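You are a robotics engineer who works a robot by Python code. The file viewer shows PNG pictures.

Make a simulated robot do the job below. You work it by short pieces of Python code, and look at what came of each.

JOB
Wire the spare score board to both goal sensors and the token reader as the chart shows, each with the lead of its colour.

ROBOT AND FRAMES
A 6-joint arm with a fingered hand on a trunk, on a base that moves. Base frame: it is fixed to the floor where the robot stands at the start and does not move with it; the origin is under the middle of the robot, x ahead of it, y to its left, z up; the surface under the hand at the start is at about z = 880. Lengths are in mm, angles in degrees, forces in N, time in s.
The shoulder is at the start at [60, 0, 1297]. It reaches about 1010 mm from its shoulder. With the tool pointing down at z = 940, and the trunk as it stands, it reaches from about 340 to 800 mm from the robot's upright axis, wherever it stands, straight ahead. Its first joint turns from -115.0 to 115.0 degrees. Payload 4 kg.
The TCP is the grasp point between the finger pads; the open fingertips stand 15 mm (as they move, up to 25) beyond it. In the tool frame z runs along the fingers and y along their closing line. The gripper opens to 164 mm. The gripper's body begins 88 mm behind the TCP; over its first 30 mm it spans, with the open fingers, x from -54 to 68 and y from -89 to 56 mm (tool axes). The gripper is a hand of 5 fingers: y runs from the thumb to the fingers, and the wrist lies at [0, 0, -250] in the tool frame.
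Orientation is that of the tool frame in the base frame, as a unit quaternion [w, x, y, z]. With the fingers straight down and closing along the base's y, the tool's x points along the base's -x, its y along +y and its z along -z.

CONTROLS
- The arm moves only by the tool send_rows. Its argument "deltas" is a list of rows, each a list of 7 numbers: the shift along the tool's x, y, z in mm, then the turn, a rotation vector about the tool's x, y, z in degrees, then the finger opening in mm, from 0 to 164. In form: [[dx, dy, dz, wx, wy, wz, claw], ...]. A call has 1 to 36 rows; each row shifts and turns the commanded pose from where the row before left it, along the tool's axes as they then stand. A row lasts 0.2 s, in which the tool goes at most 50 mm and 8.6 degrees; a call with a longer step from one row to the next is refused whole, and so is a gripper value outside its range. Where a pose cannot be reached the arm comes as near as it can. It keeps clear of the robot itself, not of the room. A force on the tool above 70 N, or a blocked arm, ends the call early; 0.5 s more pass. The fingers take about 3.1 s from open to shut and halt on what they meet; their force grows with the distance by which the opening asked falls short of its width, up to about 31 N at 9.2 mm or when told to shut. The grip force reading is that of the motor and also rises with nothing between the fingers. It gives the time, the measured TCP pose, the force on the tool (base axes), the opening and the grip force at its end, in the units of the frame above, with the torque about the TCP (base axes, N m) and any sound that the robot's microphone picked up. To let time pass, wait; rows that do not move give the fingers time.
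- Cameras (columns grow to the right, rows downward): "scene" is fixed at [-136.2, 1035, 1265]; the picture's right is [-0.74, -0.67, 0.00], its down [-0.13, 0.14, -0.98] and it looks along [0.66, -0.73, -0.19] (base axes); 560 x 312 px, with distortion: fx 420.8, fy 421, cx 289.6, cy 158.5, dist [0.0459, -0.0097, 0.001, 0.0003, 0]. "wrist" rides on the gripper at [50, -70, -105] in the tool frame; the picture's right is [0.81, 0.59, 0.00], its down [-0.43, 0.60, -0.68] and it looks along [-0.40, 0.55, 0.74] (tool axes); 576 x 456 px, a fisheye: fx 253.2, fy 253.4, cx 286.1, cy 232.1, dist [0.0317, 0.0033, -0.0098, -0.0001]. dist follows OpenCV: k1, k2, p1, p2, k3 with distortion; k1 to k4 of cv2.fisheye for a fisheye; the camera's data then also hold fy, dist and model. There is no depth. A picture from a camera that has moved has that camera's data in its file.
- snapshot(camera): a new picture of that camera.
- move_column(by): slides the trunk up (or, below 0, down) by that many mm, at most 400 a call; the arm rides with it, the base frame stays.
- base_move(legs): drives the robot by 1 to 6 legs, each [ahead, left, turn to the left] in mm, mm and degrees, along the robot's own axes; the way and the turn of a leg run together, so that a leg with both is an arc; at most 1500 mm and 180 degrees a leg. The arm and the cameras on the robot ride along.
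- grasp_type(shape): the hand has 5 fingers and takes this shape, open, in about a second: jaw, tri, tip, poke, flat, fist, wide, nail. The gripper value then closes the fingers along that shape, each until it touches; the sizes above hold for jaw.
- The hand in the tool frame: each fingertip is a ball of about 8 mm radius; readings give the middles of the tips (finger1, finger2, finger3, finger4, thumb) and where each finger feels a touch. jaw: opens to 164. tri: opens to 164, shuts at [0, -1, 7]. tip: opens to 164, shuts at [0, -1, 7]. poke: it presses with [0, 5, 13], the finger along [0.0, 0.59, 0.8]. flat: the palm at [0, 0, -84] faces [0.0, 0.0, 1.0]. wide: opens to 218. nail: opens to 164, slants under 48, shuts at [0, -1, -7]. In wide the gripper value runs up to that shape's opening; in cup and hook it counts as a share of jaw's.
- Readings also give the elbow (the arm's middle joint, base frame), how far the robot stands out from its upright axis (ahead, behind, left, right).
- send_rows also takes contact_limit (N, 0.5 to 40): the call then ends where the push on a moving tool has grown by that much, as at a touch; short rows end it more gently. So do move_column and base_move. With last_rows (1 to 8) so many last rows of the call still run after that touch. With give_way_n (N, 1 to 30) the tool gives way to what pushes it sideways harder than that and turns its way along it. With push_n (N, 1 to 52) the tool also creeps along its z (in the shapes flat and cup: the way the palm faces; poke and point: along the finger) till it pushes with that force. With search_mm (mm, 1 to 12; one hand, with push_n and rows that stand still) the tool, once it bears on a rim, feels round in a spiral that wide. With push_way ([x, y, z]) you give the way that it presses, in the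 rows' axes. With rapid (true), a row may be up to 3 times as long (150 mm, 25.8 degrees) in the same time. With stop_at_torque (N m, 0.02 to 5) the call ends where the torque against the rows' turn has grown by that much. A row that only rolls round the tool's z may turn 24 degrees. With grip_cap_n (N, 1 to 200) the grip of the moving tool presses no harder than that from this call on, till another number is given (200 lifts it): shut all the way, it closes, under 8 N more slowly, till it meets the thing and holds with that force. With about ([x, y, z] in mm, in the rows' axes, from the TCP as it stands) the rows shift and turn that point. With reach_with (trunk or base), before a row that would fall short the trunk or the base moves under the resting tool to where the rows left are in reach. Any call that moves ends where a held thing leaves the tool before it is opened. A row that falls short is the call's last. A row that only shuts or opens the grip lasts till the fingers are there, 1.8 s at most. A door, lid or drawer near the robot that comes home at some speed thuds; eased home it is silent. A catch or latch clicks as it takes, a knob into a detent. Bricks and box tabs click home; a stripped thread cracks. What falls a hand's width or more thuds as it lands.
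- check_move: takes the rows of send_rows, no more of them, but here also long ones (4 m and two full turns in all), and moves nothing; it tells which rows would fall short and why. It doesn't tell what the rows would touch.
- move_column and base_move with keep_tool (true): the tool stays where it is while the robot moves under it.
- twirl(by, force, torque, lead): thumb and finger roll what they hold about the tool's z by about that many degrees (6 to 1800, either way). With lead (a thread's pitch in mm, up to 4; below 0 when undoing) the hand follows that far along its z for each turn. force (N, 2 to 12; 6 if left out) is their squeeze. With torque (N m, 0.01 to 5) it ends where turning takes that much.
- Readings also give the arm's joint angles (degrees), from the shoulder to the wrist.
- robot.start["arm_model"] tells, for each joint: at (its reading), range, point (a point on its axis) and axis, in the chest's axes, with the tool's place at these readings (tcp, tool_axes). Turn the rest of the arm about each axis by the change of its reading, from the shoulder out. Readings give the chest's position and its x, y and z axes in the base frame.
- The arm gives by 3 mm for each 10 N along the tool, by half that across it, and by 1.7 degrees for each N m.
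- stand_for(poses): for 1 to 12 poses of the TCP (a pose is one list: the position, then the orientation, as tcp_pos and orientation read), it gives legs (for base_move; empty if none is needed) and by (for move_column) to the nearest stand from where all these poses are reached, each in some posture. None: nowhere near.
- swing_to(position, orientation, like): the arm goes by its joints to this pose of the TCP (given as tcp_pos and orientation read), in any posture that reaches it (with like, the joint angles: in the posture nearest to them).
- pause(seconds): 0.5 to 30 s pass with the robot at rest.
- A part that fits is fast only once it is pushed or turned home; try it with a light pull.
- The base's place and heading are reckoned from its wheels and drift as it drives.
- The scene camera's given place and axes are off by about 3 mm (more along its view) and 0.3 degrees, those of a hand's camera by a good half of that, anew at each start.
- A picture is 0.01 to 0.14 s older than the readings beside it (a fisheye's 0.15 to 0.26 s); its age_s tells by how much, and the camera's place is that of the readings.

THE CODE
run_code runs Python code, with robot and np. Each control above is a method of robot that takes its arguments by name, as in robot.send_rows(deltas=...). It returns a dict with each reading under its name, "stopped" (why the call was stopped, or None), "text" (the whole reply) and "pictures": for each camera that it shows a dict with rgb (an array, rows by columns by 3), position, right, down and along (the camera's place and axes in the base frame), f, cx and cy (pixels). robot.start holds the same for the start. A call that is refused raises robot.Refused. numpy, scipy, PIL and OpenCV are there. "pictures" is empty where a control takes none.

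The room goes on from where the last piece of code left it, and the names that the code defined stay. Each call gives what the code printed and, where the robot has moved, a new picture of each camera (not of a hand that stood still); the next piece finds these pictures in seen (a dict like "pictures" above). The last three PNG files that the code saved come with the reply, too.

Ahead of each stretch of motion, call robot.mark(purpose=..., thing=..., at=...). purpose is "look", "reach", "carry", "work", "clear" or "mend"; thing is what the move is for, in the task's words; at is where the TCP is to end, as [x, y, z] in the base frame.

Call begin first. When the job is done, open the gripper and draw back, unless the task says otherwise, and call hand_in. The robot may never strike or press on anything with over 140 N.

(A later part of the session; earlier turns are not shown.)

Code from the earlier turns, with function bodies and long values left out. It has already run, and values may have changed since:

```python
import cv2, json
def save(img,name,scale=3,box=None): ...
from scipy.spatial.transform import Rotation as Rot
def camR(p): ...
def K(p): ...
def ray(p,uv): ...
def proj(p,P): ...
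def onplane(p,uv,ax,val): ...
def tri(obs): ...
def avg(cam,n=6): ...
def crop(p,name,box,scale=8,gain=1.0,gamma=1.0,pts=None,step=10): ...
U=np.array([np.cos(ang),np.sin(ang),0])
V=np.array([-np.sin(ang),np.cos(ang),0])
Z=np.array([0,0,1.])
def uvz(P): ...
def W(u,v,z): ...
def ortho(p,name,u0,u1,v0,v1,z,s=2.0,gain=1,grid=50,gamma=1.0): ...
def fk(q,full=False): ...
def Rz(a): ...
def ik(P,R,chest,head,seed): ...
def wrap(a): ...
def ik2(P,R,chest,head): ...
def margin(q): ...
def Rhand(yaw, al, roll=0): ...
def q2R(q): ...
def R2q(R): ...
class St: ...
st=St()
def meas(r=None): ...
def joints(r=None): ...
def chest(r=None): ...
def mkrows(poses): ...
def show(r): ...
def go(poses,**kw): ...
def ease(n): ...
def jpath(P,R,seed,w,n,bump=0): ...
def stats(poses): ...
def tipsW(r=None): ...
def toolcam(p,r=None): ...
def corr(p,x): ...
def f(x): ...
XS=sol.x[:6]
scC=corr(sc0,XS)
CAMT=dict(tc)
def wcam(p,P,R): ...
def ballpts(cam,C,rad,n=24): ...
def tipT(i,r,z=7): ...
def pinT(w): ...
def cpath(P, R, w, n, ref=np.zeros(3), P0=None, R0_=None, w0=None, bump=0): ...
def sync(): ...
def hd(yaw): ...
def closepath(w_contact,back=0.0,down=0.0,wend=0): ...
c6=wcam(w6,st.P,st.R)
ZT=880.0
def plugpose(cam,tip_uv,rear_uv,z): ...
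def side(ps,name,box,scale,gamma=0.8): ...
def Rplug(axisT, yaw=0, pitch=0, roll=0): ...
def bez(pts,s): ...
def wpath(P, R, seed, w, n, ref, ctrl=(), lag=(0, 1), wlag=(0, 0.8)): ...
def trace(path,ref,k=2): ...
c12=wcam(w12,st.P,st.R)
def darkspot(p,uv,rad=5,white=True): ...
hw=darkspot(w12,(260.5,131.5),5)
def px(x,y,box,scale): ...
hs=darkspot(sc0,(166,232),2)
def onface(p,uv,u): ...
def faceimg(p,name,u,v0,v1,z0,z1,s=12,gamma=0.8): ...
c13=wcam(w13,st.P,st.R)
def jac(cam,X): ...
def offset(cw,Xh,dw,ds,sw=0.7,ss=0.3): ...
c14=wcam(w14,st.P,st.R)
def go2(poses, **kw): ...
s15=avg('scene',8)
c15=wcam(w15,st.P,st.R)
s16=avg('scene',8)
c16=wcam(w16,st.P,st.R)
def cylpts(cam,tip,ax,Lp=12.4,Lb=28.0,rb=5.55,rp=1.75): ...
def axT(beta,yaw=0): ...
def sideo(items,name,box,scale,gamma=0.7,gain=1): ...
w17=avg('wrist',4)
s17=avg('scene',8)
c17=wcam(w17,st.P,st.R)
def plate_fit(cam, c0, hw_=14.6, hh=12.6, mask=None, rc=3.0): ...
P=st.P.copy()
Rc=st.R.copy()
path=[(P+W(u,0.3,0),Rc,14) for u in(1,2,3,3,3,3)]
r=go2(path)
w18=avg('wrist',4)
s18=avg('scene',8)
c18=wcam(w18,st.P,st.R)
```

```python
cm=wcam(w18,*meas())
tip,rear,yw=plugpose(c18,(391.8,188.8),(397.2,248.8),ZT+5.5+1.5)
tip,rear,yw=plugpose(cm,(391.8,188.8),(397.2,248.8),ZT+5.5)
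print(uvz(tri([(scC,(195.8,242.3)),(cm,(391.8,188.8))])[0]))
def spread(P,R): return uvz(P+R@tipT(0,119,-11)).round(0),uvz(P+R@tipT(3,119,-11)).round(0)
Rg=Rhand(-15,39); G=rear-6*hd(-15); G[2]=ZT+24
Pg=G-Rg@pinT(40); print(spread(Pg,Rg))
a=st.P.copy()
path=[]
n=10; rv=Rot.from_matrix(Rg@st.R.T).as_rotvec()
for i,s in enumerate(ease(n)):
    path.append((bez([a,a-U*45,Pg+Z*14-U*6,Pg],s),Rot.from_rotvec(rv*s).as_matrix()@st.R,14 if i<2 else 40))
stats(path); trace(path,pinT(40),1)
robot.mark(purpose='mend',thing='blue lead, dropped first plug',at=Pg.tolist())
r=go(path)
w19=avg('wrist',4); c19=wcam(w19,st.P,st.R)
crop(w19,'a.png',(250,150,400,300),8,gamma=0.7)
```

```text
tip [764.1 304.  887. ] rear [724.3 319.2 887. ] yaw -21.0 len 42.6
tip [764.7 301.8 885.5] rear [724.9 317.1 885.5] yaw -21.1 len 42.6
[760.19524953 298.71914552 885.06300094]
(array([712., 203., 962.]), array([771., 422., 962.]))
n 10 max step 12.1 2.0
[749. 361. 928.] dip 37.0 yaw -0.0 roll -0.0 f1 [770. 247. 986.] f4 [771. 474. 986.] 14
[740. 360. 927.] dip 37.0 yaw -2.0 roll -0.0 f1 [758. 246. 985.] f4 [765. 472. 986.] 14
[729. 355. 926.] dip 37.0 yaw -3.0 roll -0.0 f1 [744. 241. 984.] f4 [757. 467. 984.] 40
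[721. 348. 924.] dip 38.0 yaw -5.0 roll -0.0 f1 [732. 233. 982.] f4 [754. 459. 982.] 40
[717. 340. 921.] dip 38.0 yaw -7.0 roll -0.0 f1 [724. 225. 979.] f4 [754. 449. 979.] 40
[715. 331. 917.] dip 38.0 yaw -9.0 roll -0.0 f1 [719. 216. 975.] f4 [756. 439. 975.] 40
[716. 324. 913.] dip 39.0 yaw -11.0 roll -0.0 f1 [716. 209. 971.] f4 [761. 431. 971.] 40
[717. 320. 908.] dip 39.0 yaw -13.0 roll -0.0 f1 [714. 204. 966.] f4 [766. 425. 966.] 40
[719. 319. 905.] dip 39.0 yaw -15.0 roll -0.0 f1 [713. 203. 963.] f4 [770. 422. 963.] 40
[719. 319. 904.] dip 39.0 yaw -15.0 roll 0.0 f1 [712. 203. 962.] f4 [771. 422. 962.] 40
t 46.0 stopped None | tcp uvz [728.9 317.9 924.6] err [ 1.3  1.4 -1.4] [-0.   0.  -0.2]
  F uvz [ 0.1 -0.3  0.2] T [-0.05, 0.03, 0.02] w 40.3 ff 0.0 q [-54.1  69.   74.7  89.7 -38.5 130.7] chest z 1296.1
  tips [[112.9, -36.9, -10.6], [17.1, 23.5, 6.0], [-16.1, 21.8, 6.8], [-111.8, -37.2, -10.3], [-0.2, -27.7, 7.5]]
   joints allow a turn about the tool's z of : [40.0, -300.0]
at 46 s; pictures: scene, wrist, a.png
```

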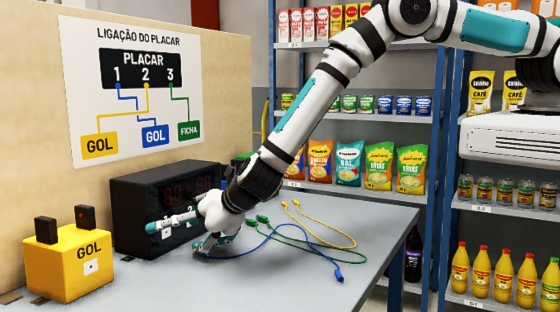

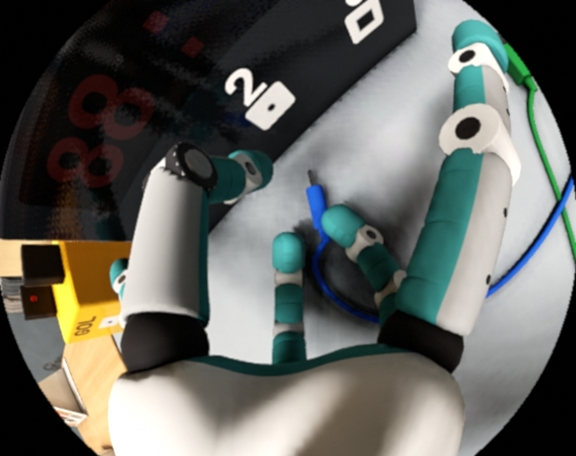

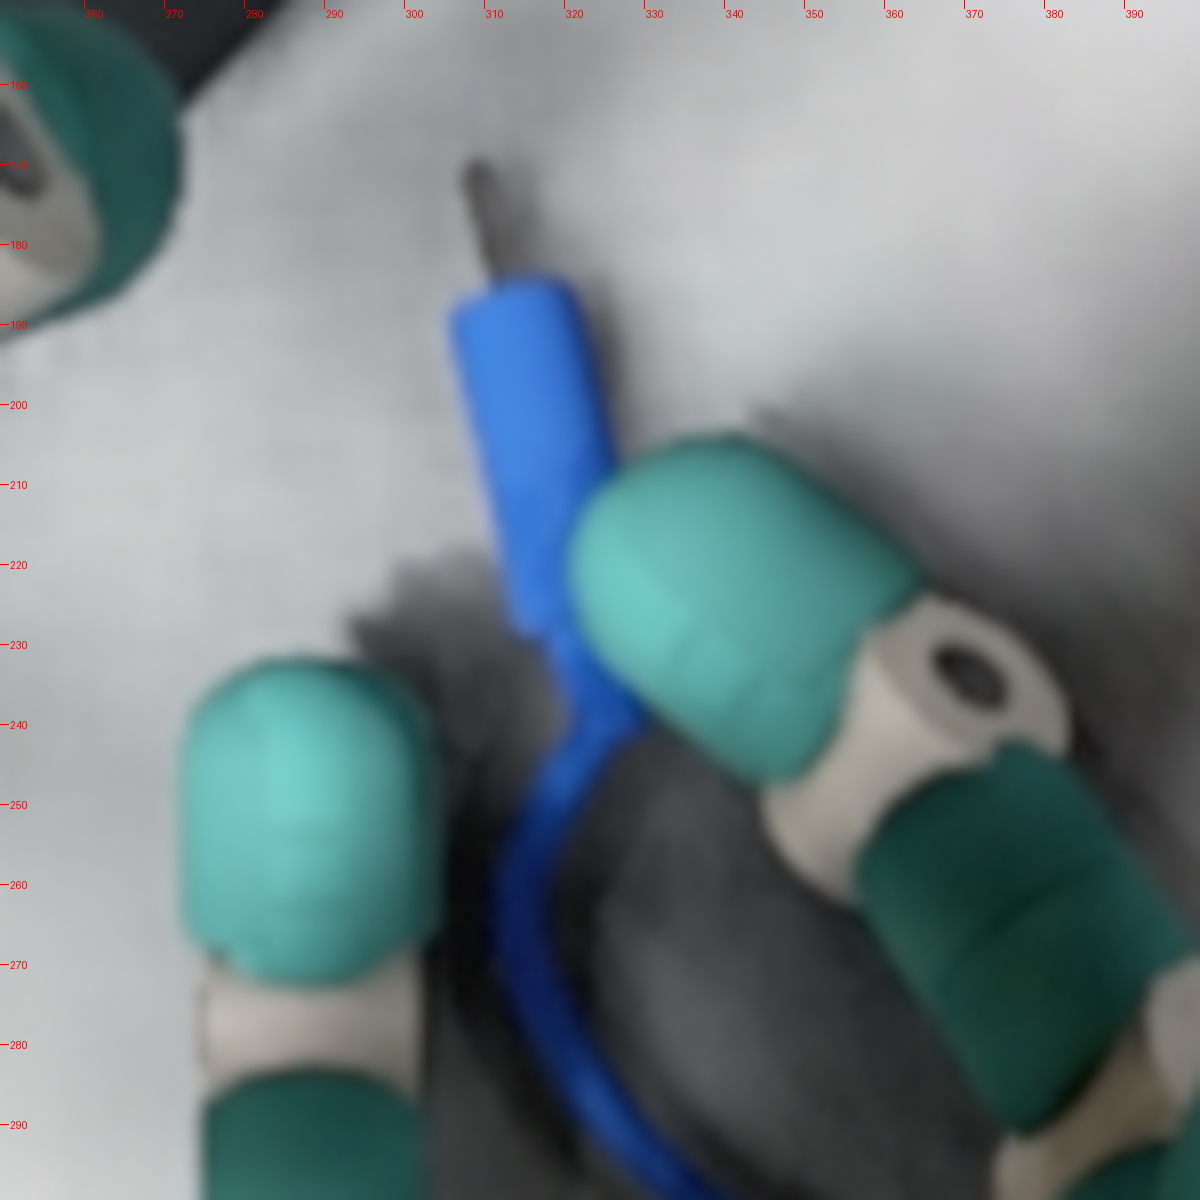

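```python
for z in(885.5,888,890,892):
    plugpose(c19,(308.9,169.5),(321.0,226.5),z)
print('w18');
for z in(888,890,892,894): plugpose(c18,(391.8,188.8),(397.2,248.8),z)
h2_19=darkspot(w19,(271,105),4); print(h2_19)
for u in(783,785,787): print(u,uvz(onface(c19,h2_19,u)).round(1),uvz(onface(c19,(363,18),u)).round(1),plate_fit(c19,onface(c19,h2_19,u)[0]))
print('w6'); plugpose(c6,(285.5,187.2),(312.3,240.5),885.5)
```

```text
tip [759.4 295.  885.5] rear [722.8 314.4 885.5] yaw -27.9 len 41.4
tip [758.2 294.8 888. ] rear [722.2 313.8 888. ] yaw -27.9 len 40.8
tip [757.2 294.6 890. ] rear [721.6 313.4 890. ] yaw -27.9 len 40.2
tip [756.2 294.3 892. ] rear [721.1 312.9 892. ] yaw -27.9 len 39.7
w18
tip [763.9 304.  888. ] rear [724.3 319.2 888. ] yaw -21.0 len 42.4
tip [763.4 304.1 890. ] rear [724.2 319.1 890. ] yaw -21.0 len 41.9
tip [762.9 304.2 892. ] rear [724.2 319.  892. ] yaw -21.0 len 41.4
tip [762.4 304.2 894. ] rear [724.1 318.9 894. ] yaw -21.0 len 40.9
[271.02459053 106.75217594]
783 [[783.  280.8 932.1]] [[783.  201.9 933.4]] {(1, 0): (np.float64(14.06), 9), (-1, 0): (np.float64(14.17), 9), (0, 1): (np.float64(12.23), 3), (0, -1): (np.float64(11.92), 9)}
785 [[785.  280.9 929.9]] [[785.  200.5 931.3]] {(1, 0): (np.float64(14.33), 9), (-1, 0): (np.float64(14.43), 9), (0, 1): (np.float64(12.48), 3), (0, -1): (np.float64(12.08), 9)}
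787 [[787.  280.9 927.7]] [[787.  199.  929.1]] {(1, 0): (np.float64(14.6), 9), (-1, 0): (np.float64(14.71), 9), (0, 1): (np.float64(12.73), 3), (0, -1): (np.float64(12.34), 9)}
w6
tip [410.1 355.1 885.5] rear [435.5 323.3 885.5] yaw 128.6 len 40.6
at 46 s; pictures: none, as the robot has not moved
```

```python
tip,rear,yw=plugpose(c19,(308.9,169.5),(321.0,226.5),888.5)
Rg=Rhand(-11,39); G=rear+3.5*hd(yw); G[2]=883+8+2.0
path=cpath(G+Z*6-Rg@pinT(40),Rg,40,3,ref=pinT(40))+[(G+Z*2-Rg@pinT(40),Rg,40),(G-Rg@pinT(40),Rg,40)]
for k in(2,4.5,7,8.5): path.append((G+hd(-11-90)*k-Rg@pinT(40),Rg,40))
print(spread(path[4][0],Rg))
robot.mark(purpose='mend',thing='blue lead, dropped first plug',at=path[-1][0].tolist())
r=go2(path,contact_limit=5)
w20=avg('wrist',4); c20=wcam(w20,st.P,st.R)
crop(w20,'a.png',(250,150,400,300),8,gamma=0.7)
```

```text
tip [757.9 294.7 888.5] rear [722.  313.7 888.5] yaw -27.9 len 40.6
(array([726., 197., 951.]), array([770., 419., 951.]))
t 48.2 stopped None | tcp uvz [733.4 301.  913.1] err [ 1.3 -1.1 -1.9] [-0.  -0.1 -0. ]
  F uvz [ 0.9  0.3 -0.7] T [0.01, -0.02, 0.01] w 40.3 ff 0.0 q [-51.8  68.6  78.1  79.9 -35.3 136.4] chest z 1296.1
  tips [[112.9, -36.9, -10.6], [17.1, 23.5, 6.0], [-17.2, 22.7, 6.8], [-111.8, -37.2, -10.3], [-0.2, -27.7, 7.5]]
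   joints allow a turn about the tool's z of : [30.0, -300.0]
at 48 s; pictures: scene, wrist, a.png
```

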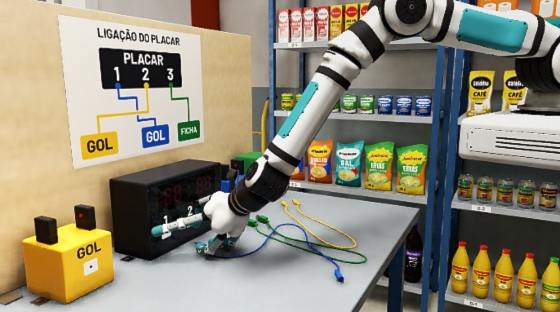

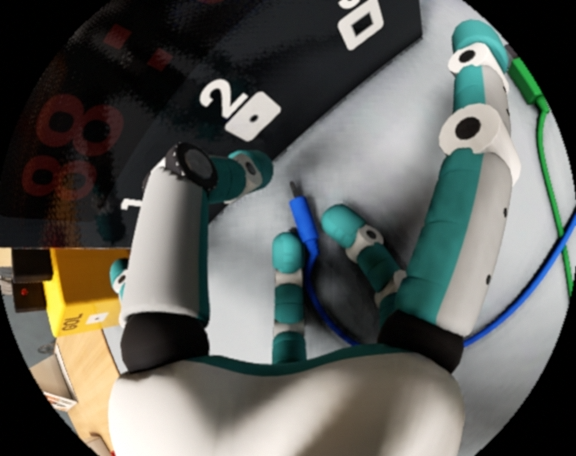

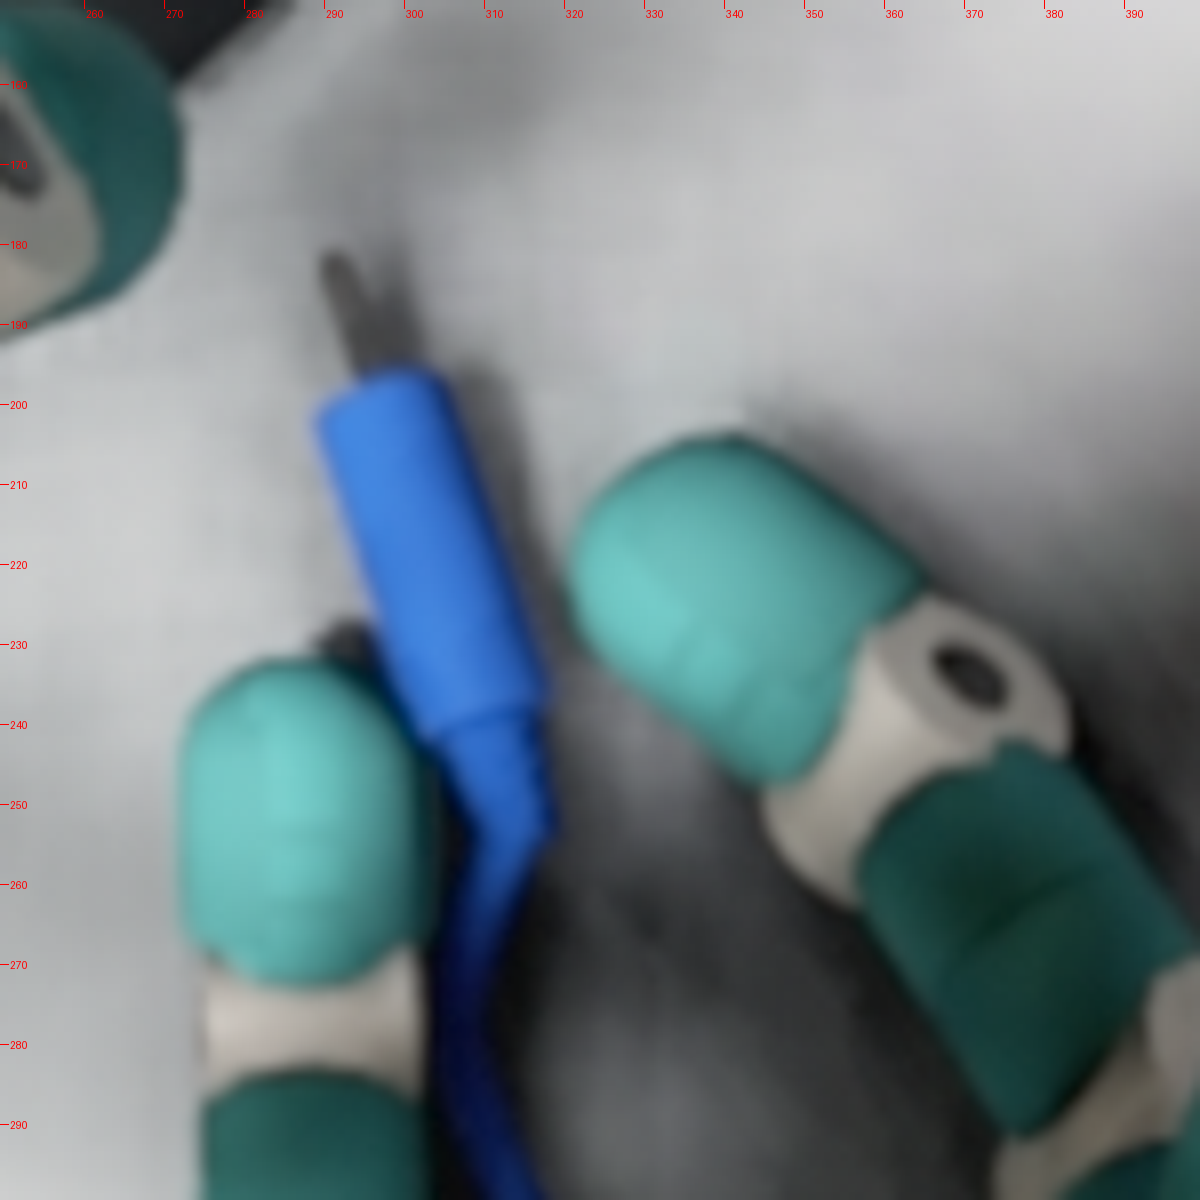

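```python
tip,rear,yw=plugpose(c20,(290.8,180.8),(310,240),888.5)
print('pinch',uvz(st.P+st.R@pinT(40)).round(1))
P=st.P.copy()
path=[(P-Z*0.8*k,Rg,40) for k in range(1,10)]
r=go2(path,contact_limit=2.5)
print('pinch',uvz(st.P+st.R@pinT(40)).round(1))
w21=avg('wrist',4); c21=wcam(w21,st.P,st.R)
crop(w21,'a.png',(250,150,400,300),8,gamma=0.7)
```

```text
tip [761.  295.1 888.5] rear [721.4 307.  888.5] yaw -16.7 len 41.3
pinch [723.5 303.7 893. ]
t 49.8 stopped stopped in row 6: the force on the tool changed by as much as was asked; the commanded pose now lies on the row's line, as far along as the tool got | tcp uvz [732.5 300.5 910.6] err [ 0.4 -1.5  2.8] [-0.1  0.  -0.1]
  F uvz [ 0.2 -0.4  0.4] T [-0.02, 0.04, 0.04] w 39.9 ff 0.0 q [-51.8  69.   77.8  80.  -35.3 136.3] chest z 1296.1
  tips [[112.9, -36.9, -10.6], [17.2, 22.1, 7.4], [-17.0, 21.6, 5.7], [-111.8, -37.2, -10.3], [-0.2, -27.7, 7.5]]
   touch : [None, [25.8, 41.2, -2.3], [-26.0, 42.9, -4.0], None, None]
   joints allow a turn about the tool's z of : [30.0, -300.0]
   stopped in row 6 : the force on the tool changed by as much as was asked; the commanded pose now lies on the row's line, as far along as the tool got
pinch [723.5 303.7 890.5]
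at 50 s; pictures: scene, wrist, a.png
```

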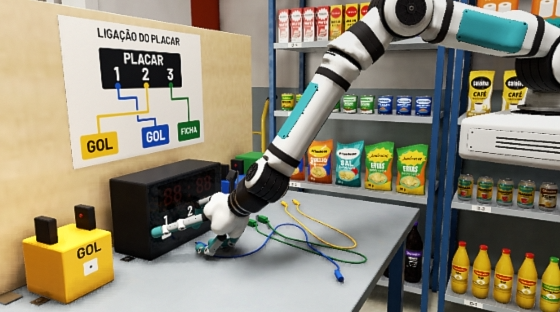

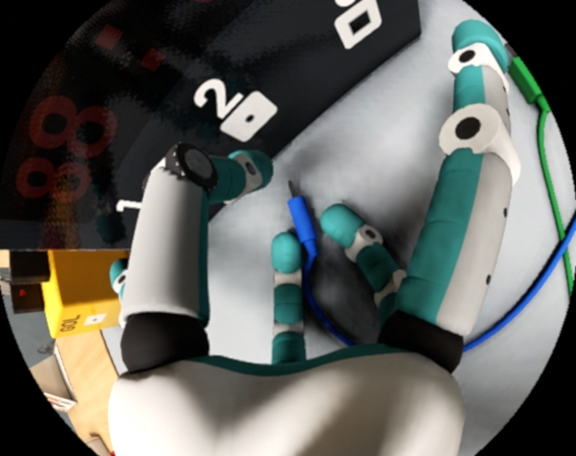

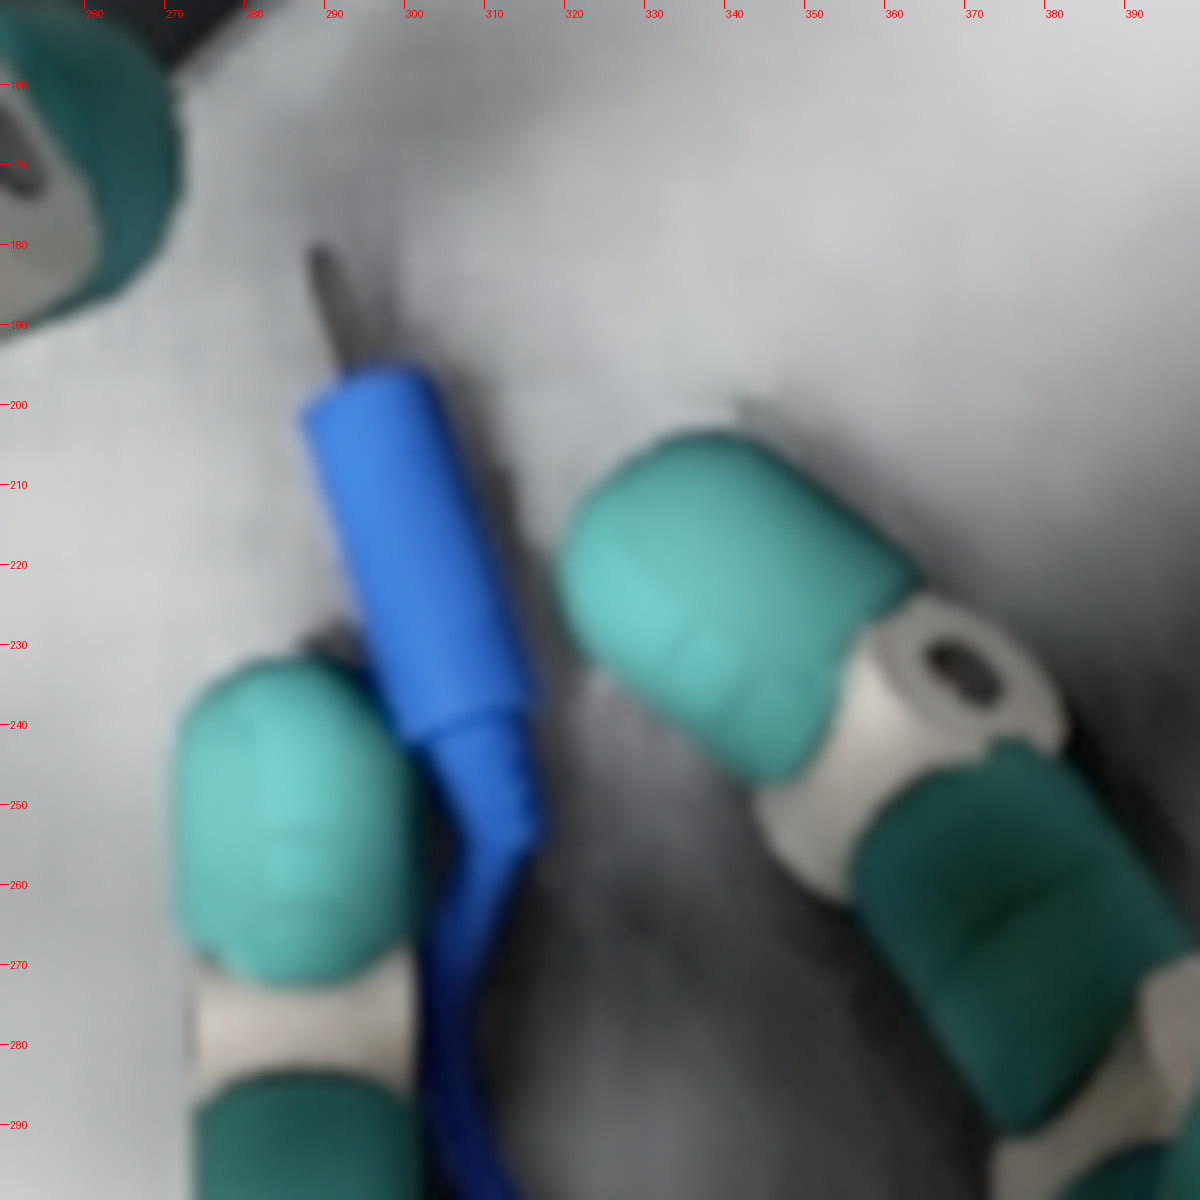

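```python
G=st.P+st.R@pinT(40); G=G+1.7*hd(-11)-Z*1.9
Rg=Rhand(-11,44)
path=cpath(G-Rg@pinT(36),Rg,36,3,ref=pinT(38))
path+=[(G-Rg@pinT(30),Rg,32),(G-Rg@pinT(26),Rg,28),(G-Rg@pinT(24),Rg,24)]+[(G-Rg@pinT(24),Rg,24)]*3
print(spread(path[2][0],Rg))
robot.mark(purpose='mend',thing='blue lead, dropped first plug',at=path[-1][0].tolist())
r=go2(path,grip_cap_n=6)
w22=avg('wrist',4); c22=wcam(w22,st.P,st.R)
crop(w22,'a.png',(250,150,400,300),8,gamma=0.7)
```

```text
(array([730., 187., 943.]), array([773., 409., 943.]))
t 53.3 stopped None | tcp uvz [732.  301.8 904.8] err [ 0.7 -0.4 -0.3] [ 0.1 -0.  -0.1]
  F uvz [ 1.3 -0.6  3.2] T [-0.01, 0.02, 0.01] w 23.4 ff 0.1 q [-51.   68.7  76.2  88.7 -31.2 127.6] chest z 1296.1
  tips [[112.2, -36.9, -10.0], [12.8, 15.1, 6.1], [-12.2, 15.2, 5.5], [-111.2, -36.7, -9.0], [0.0, -20.0, 7.2]]
   mean force : [0.33, 0.05, 1.07]
   touch : [None, [9.2, 18.3, 9.9], [-8.5, 19.1, 9.4], None, None]
   joints allow a turn about the tool's z of : [40.0, -300.0]
at 53 s; pictures: scene, wrist, a.png
```

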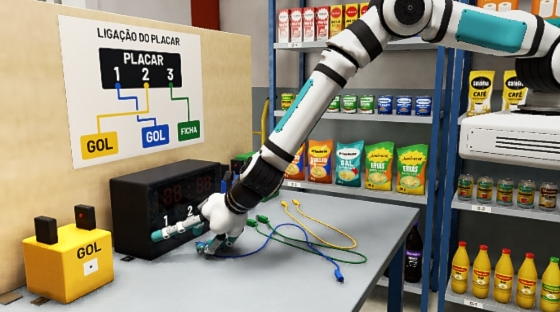

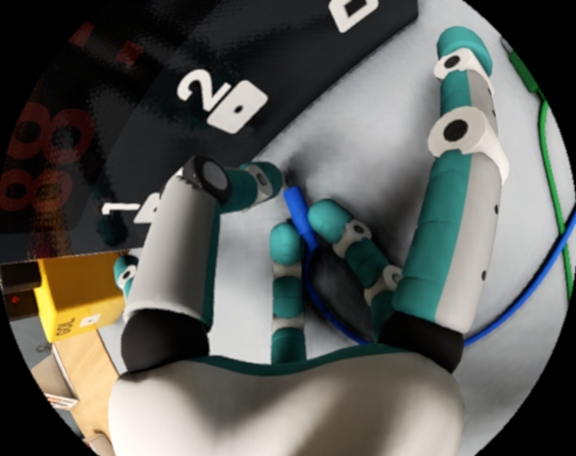

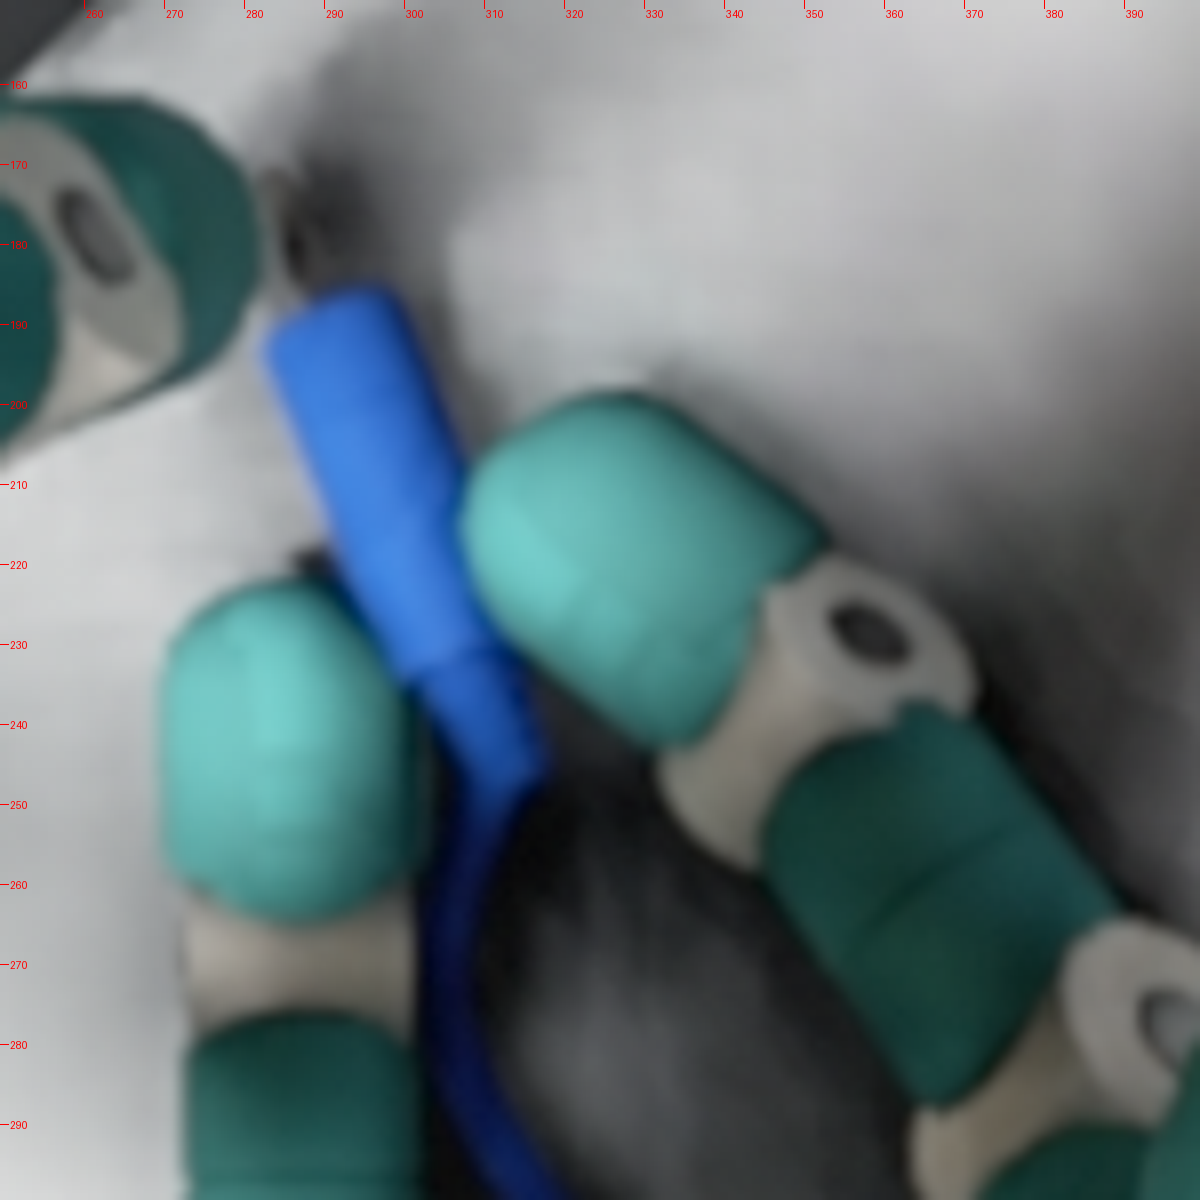

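```python
P=st.P.copy()
path=[(P+W(-u,0,z),Rg,24) for u,z in((0,1.5),(0.5,4),(1.5,8),(3,11),(4,12))]
robot.mark(purpose='carry',thing='blue lead, first plug, to socket 1 of the score board',at=path[-1][0].tolist())
r=go2(path)
w23=avg('wrist',4); c23=wcam(w23,st.P,st.R); s23=avg('scene',4)
side([w22,w23],'a.png',(260,155,340,260),10,0.7)
```

```text
t 54.8 stopped None | tcp uvz [728.7 301.5 915.4] err [ 1.4 -0.7 -1.7] [-0.   0.  -0.1]
  F uvz [ 0.8 -0.5 -0.8] T [0.03, -0.04, -0.01] w 22.7 ff 0.1 q [-51.2  66.9  78.   89.  -31.3 127.5] chest z 1296.1
  tips [[112.6, -36.8, -11.3], [12.0, 17.7, 6.6], [-12.3, 16.9, 7.2], [-113.1, -37.0, -10.5], [0.0, -20.0, 7.2]]
   touch : [None, [5.9, 17.5, 8.6], [-4.8, 18.9, 8.0], None, None]
   joints allow a turn about the tool's z of : [40.0, -300.0]
at 55 s; pictures: scene, wrist, a.png
```

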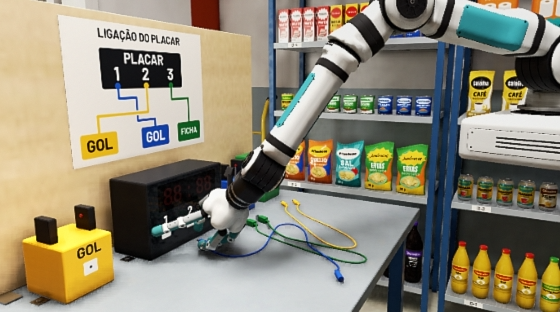

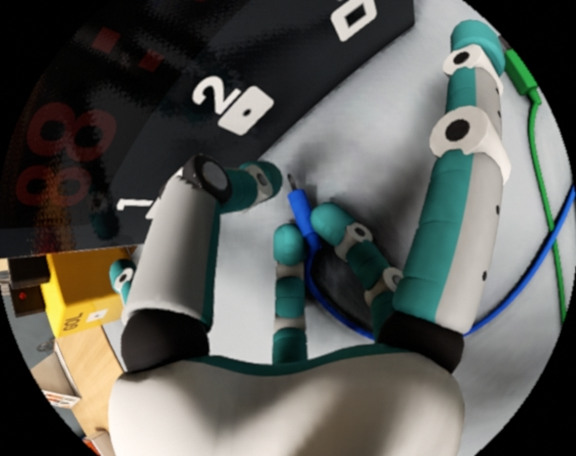

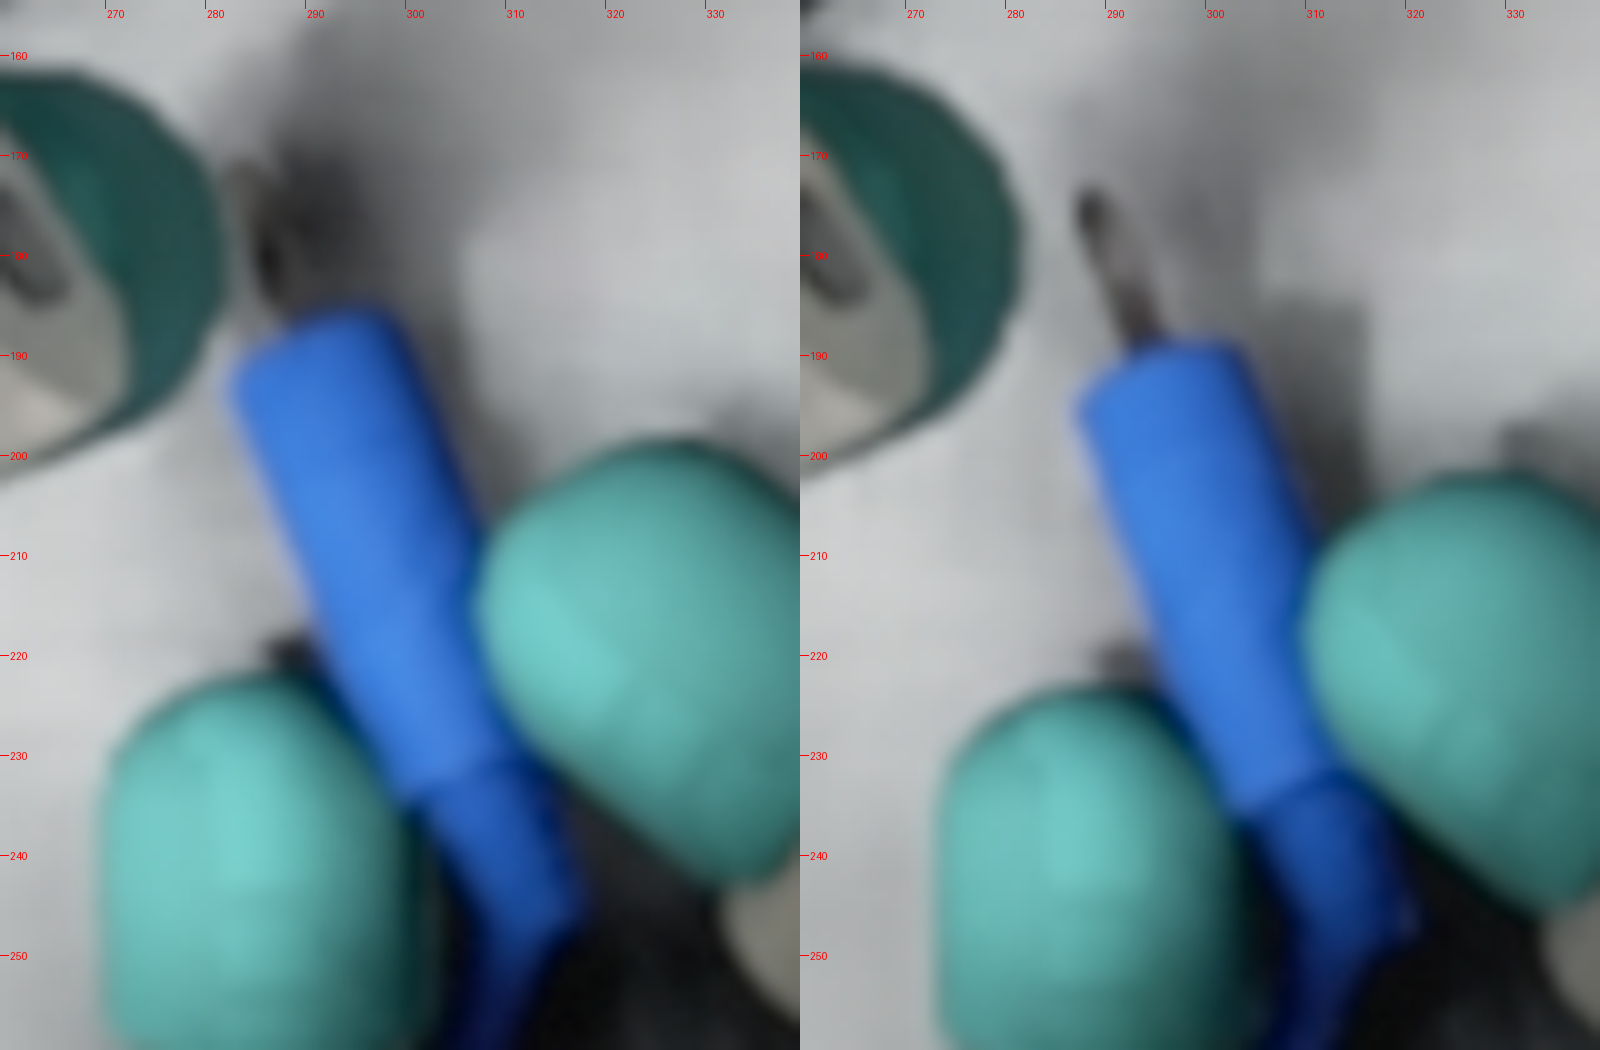

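```python
for x in(0,1,2,3): print(x,onplane(CAMT,[(288.0,173.0),(310.6,235)],0,x).round(1).tolist())
tipT_=onplane(CAMT,(288.0,173.0),0,2.0)[0]
Rs=Rhand(1.5,40); Ps=W(785.7-9,360,931)-Rs@tipT_
a=st.P+st.R@tipT_; b=Ps+Rs@tipT_; rv=Rot.from_matrix(Rs@st.R.T).as_rotvec(); path=[]
for s in ease(10):
    rr=Rot.from_rotvec(rv*min(1,s*1.2)).as_matrix()@st.R
    path.append((bez([a,a+W(-5,15,25),b-U*22,b],s)-rr@tipT_,rr,24))
stats(path); trace(path,tipT_)
robot.mark(purpose='carry',thing='blue lead, first plug, to socket 1 of the score board',at=Ps.tolist())
r=go2(path)
w24=avg('wrist',4); c24=wcam(w24,st.P,st.R); s24=avg('scene',8)
crop(w24,'a.png',(255,135,335,250),11,gamma=0.6,step=5)
crop(s24,'b.png',(155,218,190,248),36,gamma=0.8,pts=[hs],step=5)
```

```text
0 [[0.0, 0.6, 49.8], [0.0, 23.9, 7.2]]
1 [[1.0, -0.8, 46.7], [1.0, 22.1, 5.0]]
2 [[2.0, -2.2, 43.6], [2.0, 20.2, 2.7]]
3 [[3.0, -3.6, 40.5], [3.0, 18.3, 0.5]]
n 10 max step 12.8 2.1
[758. 300. 896.] dip 43.0 yaw -9.0 roll -0.0 f1 [724. 193. 959.] f4 [761. 416. 959.] 24
[757. 321. 912.] dip 42.0 yaw -5.0 roll -0.0 f1 [729. 212. 975.] f4 [751. 437. 975.] 24
[760. 344. 924.] dip 41.0 yaw -1.0 roll -0.0 f1 [739. 233. 986.] f4 [745. 459. 986.] 24
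[770. 358. 930.] dip 40.0 yaw 2.0 roll 0.0 f1 [754. 247. 992.] f4 [748. 473. 992.] 24
[777. 360. 931.] dip 40.0 yaw 2.0 roll 0.0 f1 [760. 248. 993.] f4 [754. 475. 993.] 24
t 57.3 stopped None | tcp uvz [743.3 361.3 956.1] err [ 1.4  0.2 -1.3] [-0.   0.3  0. ]
  F uvz [ 0.3 -0.4 -0.1] T [0.0, -0.02, -0.04] w 22.7 ff 0.1 q [-52.6  64.5  77.4  77.8 -26.7 128.2] chest z 1296.1
  tips [[112.6, -36.8, -11.3], [12.0, 17.7, 6.6], [-12.6, 15.8, 6.6], [-113.1, -37.0, -10.5], [0.0, -20.0, 7.2]]
   touch : [None, [5.5, 17.8, 9.0], [-5.7, 18.1, 7.6], None, None]
   joints allow a turn about the tool's z of : [40.0, -300.0]
at 57 s; pictures: scene, wrist, a.png, b.png
```

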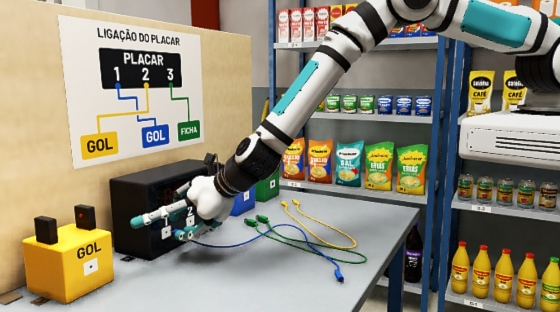

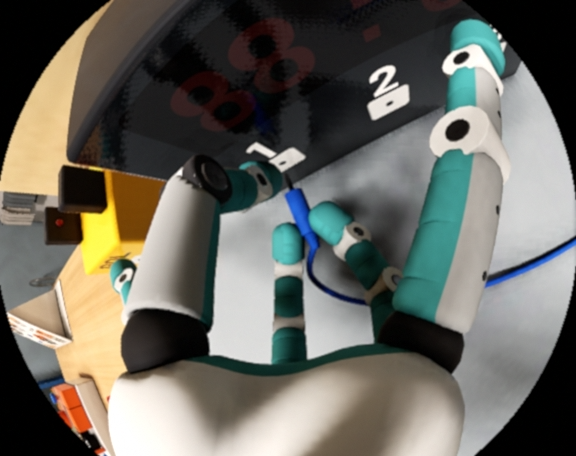

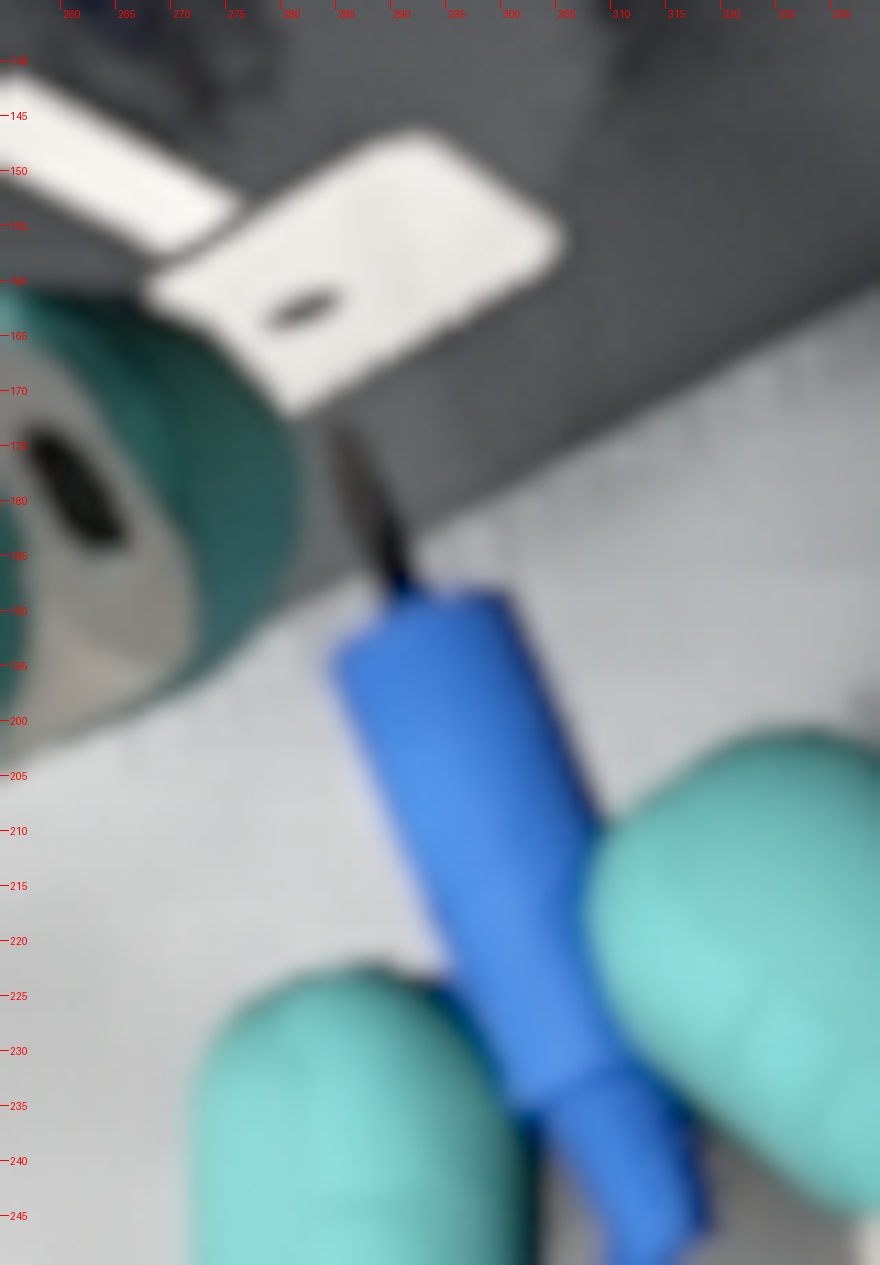

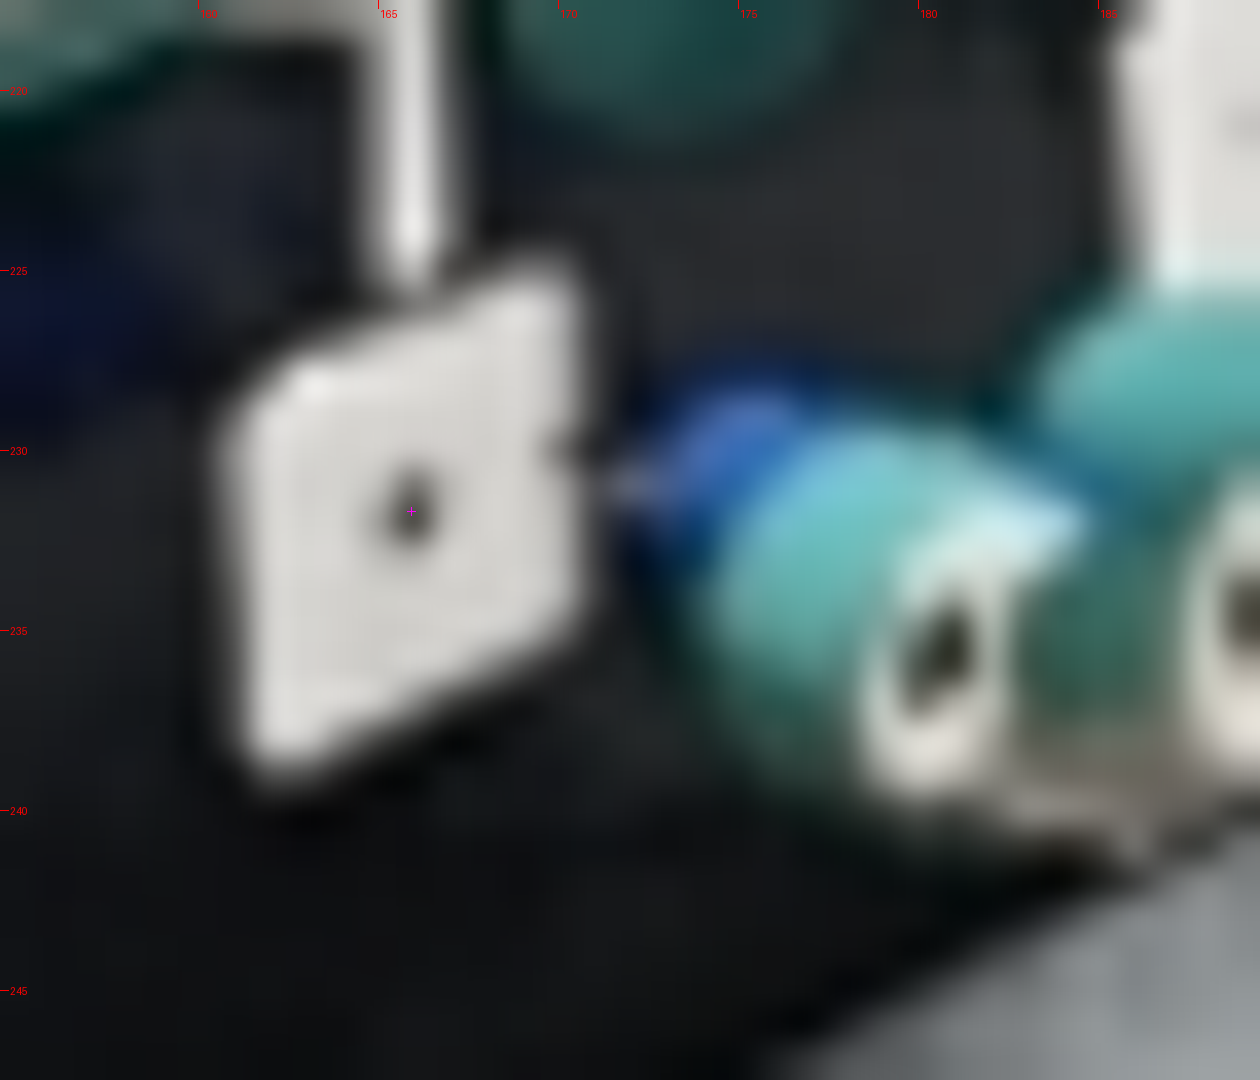

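```python
hw24=darkspot(w24,(282,163),4); print(hw24)
Hc=onface(c24,hw24,785.7)[0]; print(uvz(Hc))
d=offset(c24,Hc,hw24-np.array([285.3,173.0]),hs-np.array([169.3,230.25]),sw=0.4,ss=0.3)
Pn=st.P+W(d[0]-2.0,d[1],d[2])
path=cpath(Pn,st.R,24,4)
robot.mark(purpose='work',thing='blue lead, first plug, into socket 1',at=Pn.tolist())
r=go2(path)
w25=avg('wrist',4); c25=wcam(w25,st.P,st.R); s25=avg('scene',8)
crop(w25,'a.png',(265,150,320,205),20,gamma=0.7,step=5)
crop(s25,'b.png',(155,218,190,248),36,gamma=0.8,pts=[hs],step=5)
print(s25['rgb'][228:236,163:173,0].round(0).astype(int))
```

```text
[282.15252807 162.72908763]
[785.7        361.01564598 930.81538235]
hole-tip uvz [10.23  0.61 -4.39] res [ 0.18  0.11 -0.32 -0.2 ] sd [0.4 0.3 0.6]
t 58.6 stopped None | tcp uvz [751.7 361.7 951.3] err [ 1.6  0.  -1.7] [-0.   0.3  0. ]
  F uvz [-0.2 -1.  -0.4] T [-0.02, 0.02, 0.02] w 24.5 ff 0.0 q [-52.3  66.   75.   79.1 -26.3 126.3] chest z 1296.1
  tips [[112.6, -36.8, -11.3], [11.7, 16.2, 6.5], [-12.5, 15.9, 6.4], [-113.1, -37.0, -10.5], [0.0, -20.0, 7.2]]
   touch : [None, [6.7, 16.5, 6.2], [-5.6, 16.4, 6.3], None, None]
   joints allow a turn about the tool's z of : [40.0, -300.0]
[[191 178 154 130 126 128 128  95  24   8]
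 [190 173 156 138 120 121 112  78  23  15]
 [178 164 158 125  91  88  90  71  51  56]
 [178 163 133  61  52  47  47  50  45  28]
 [177 161 104  38  92 111  84  46  34  20]
 [183 170 136 107 118 118 102  34   3  38]
 [178 164 157 151 141 122 110  43   8  85]
 [180 167 156 149 146 140 110  45  30  79]]
at 59 s; pictures: scene, wrist, a.png, b.png
```

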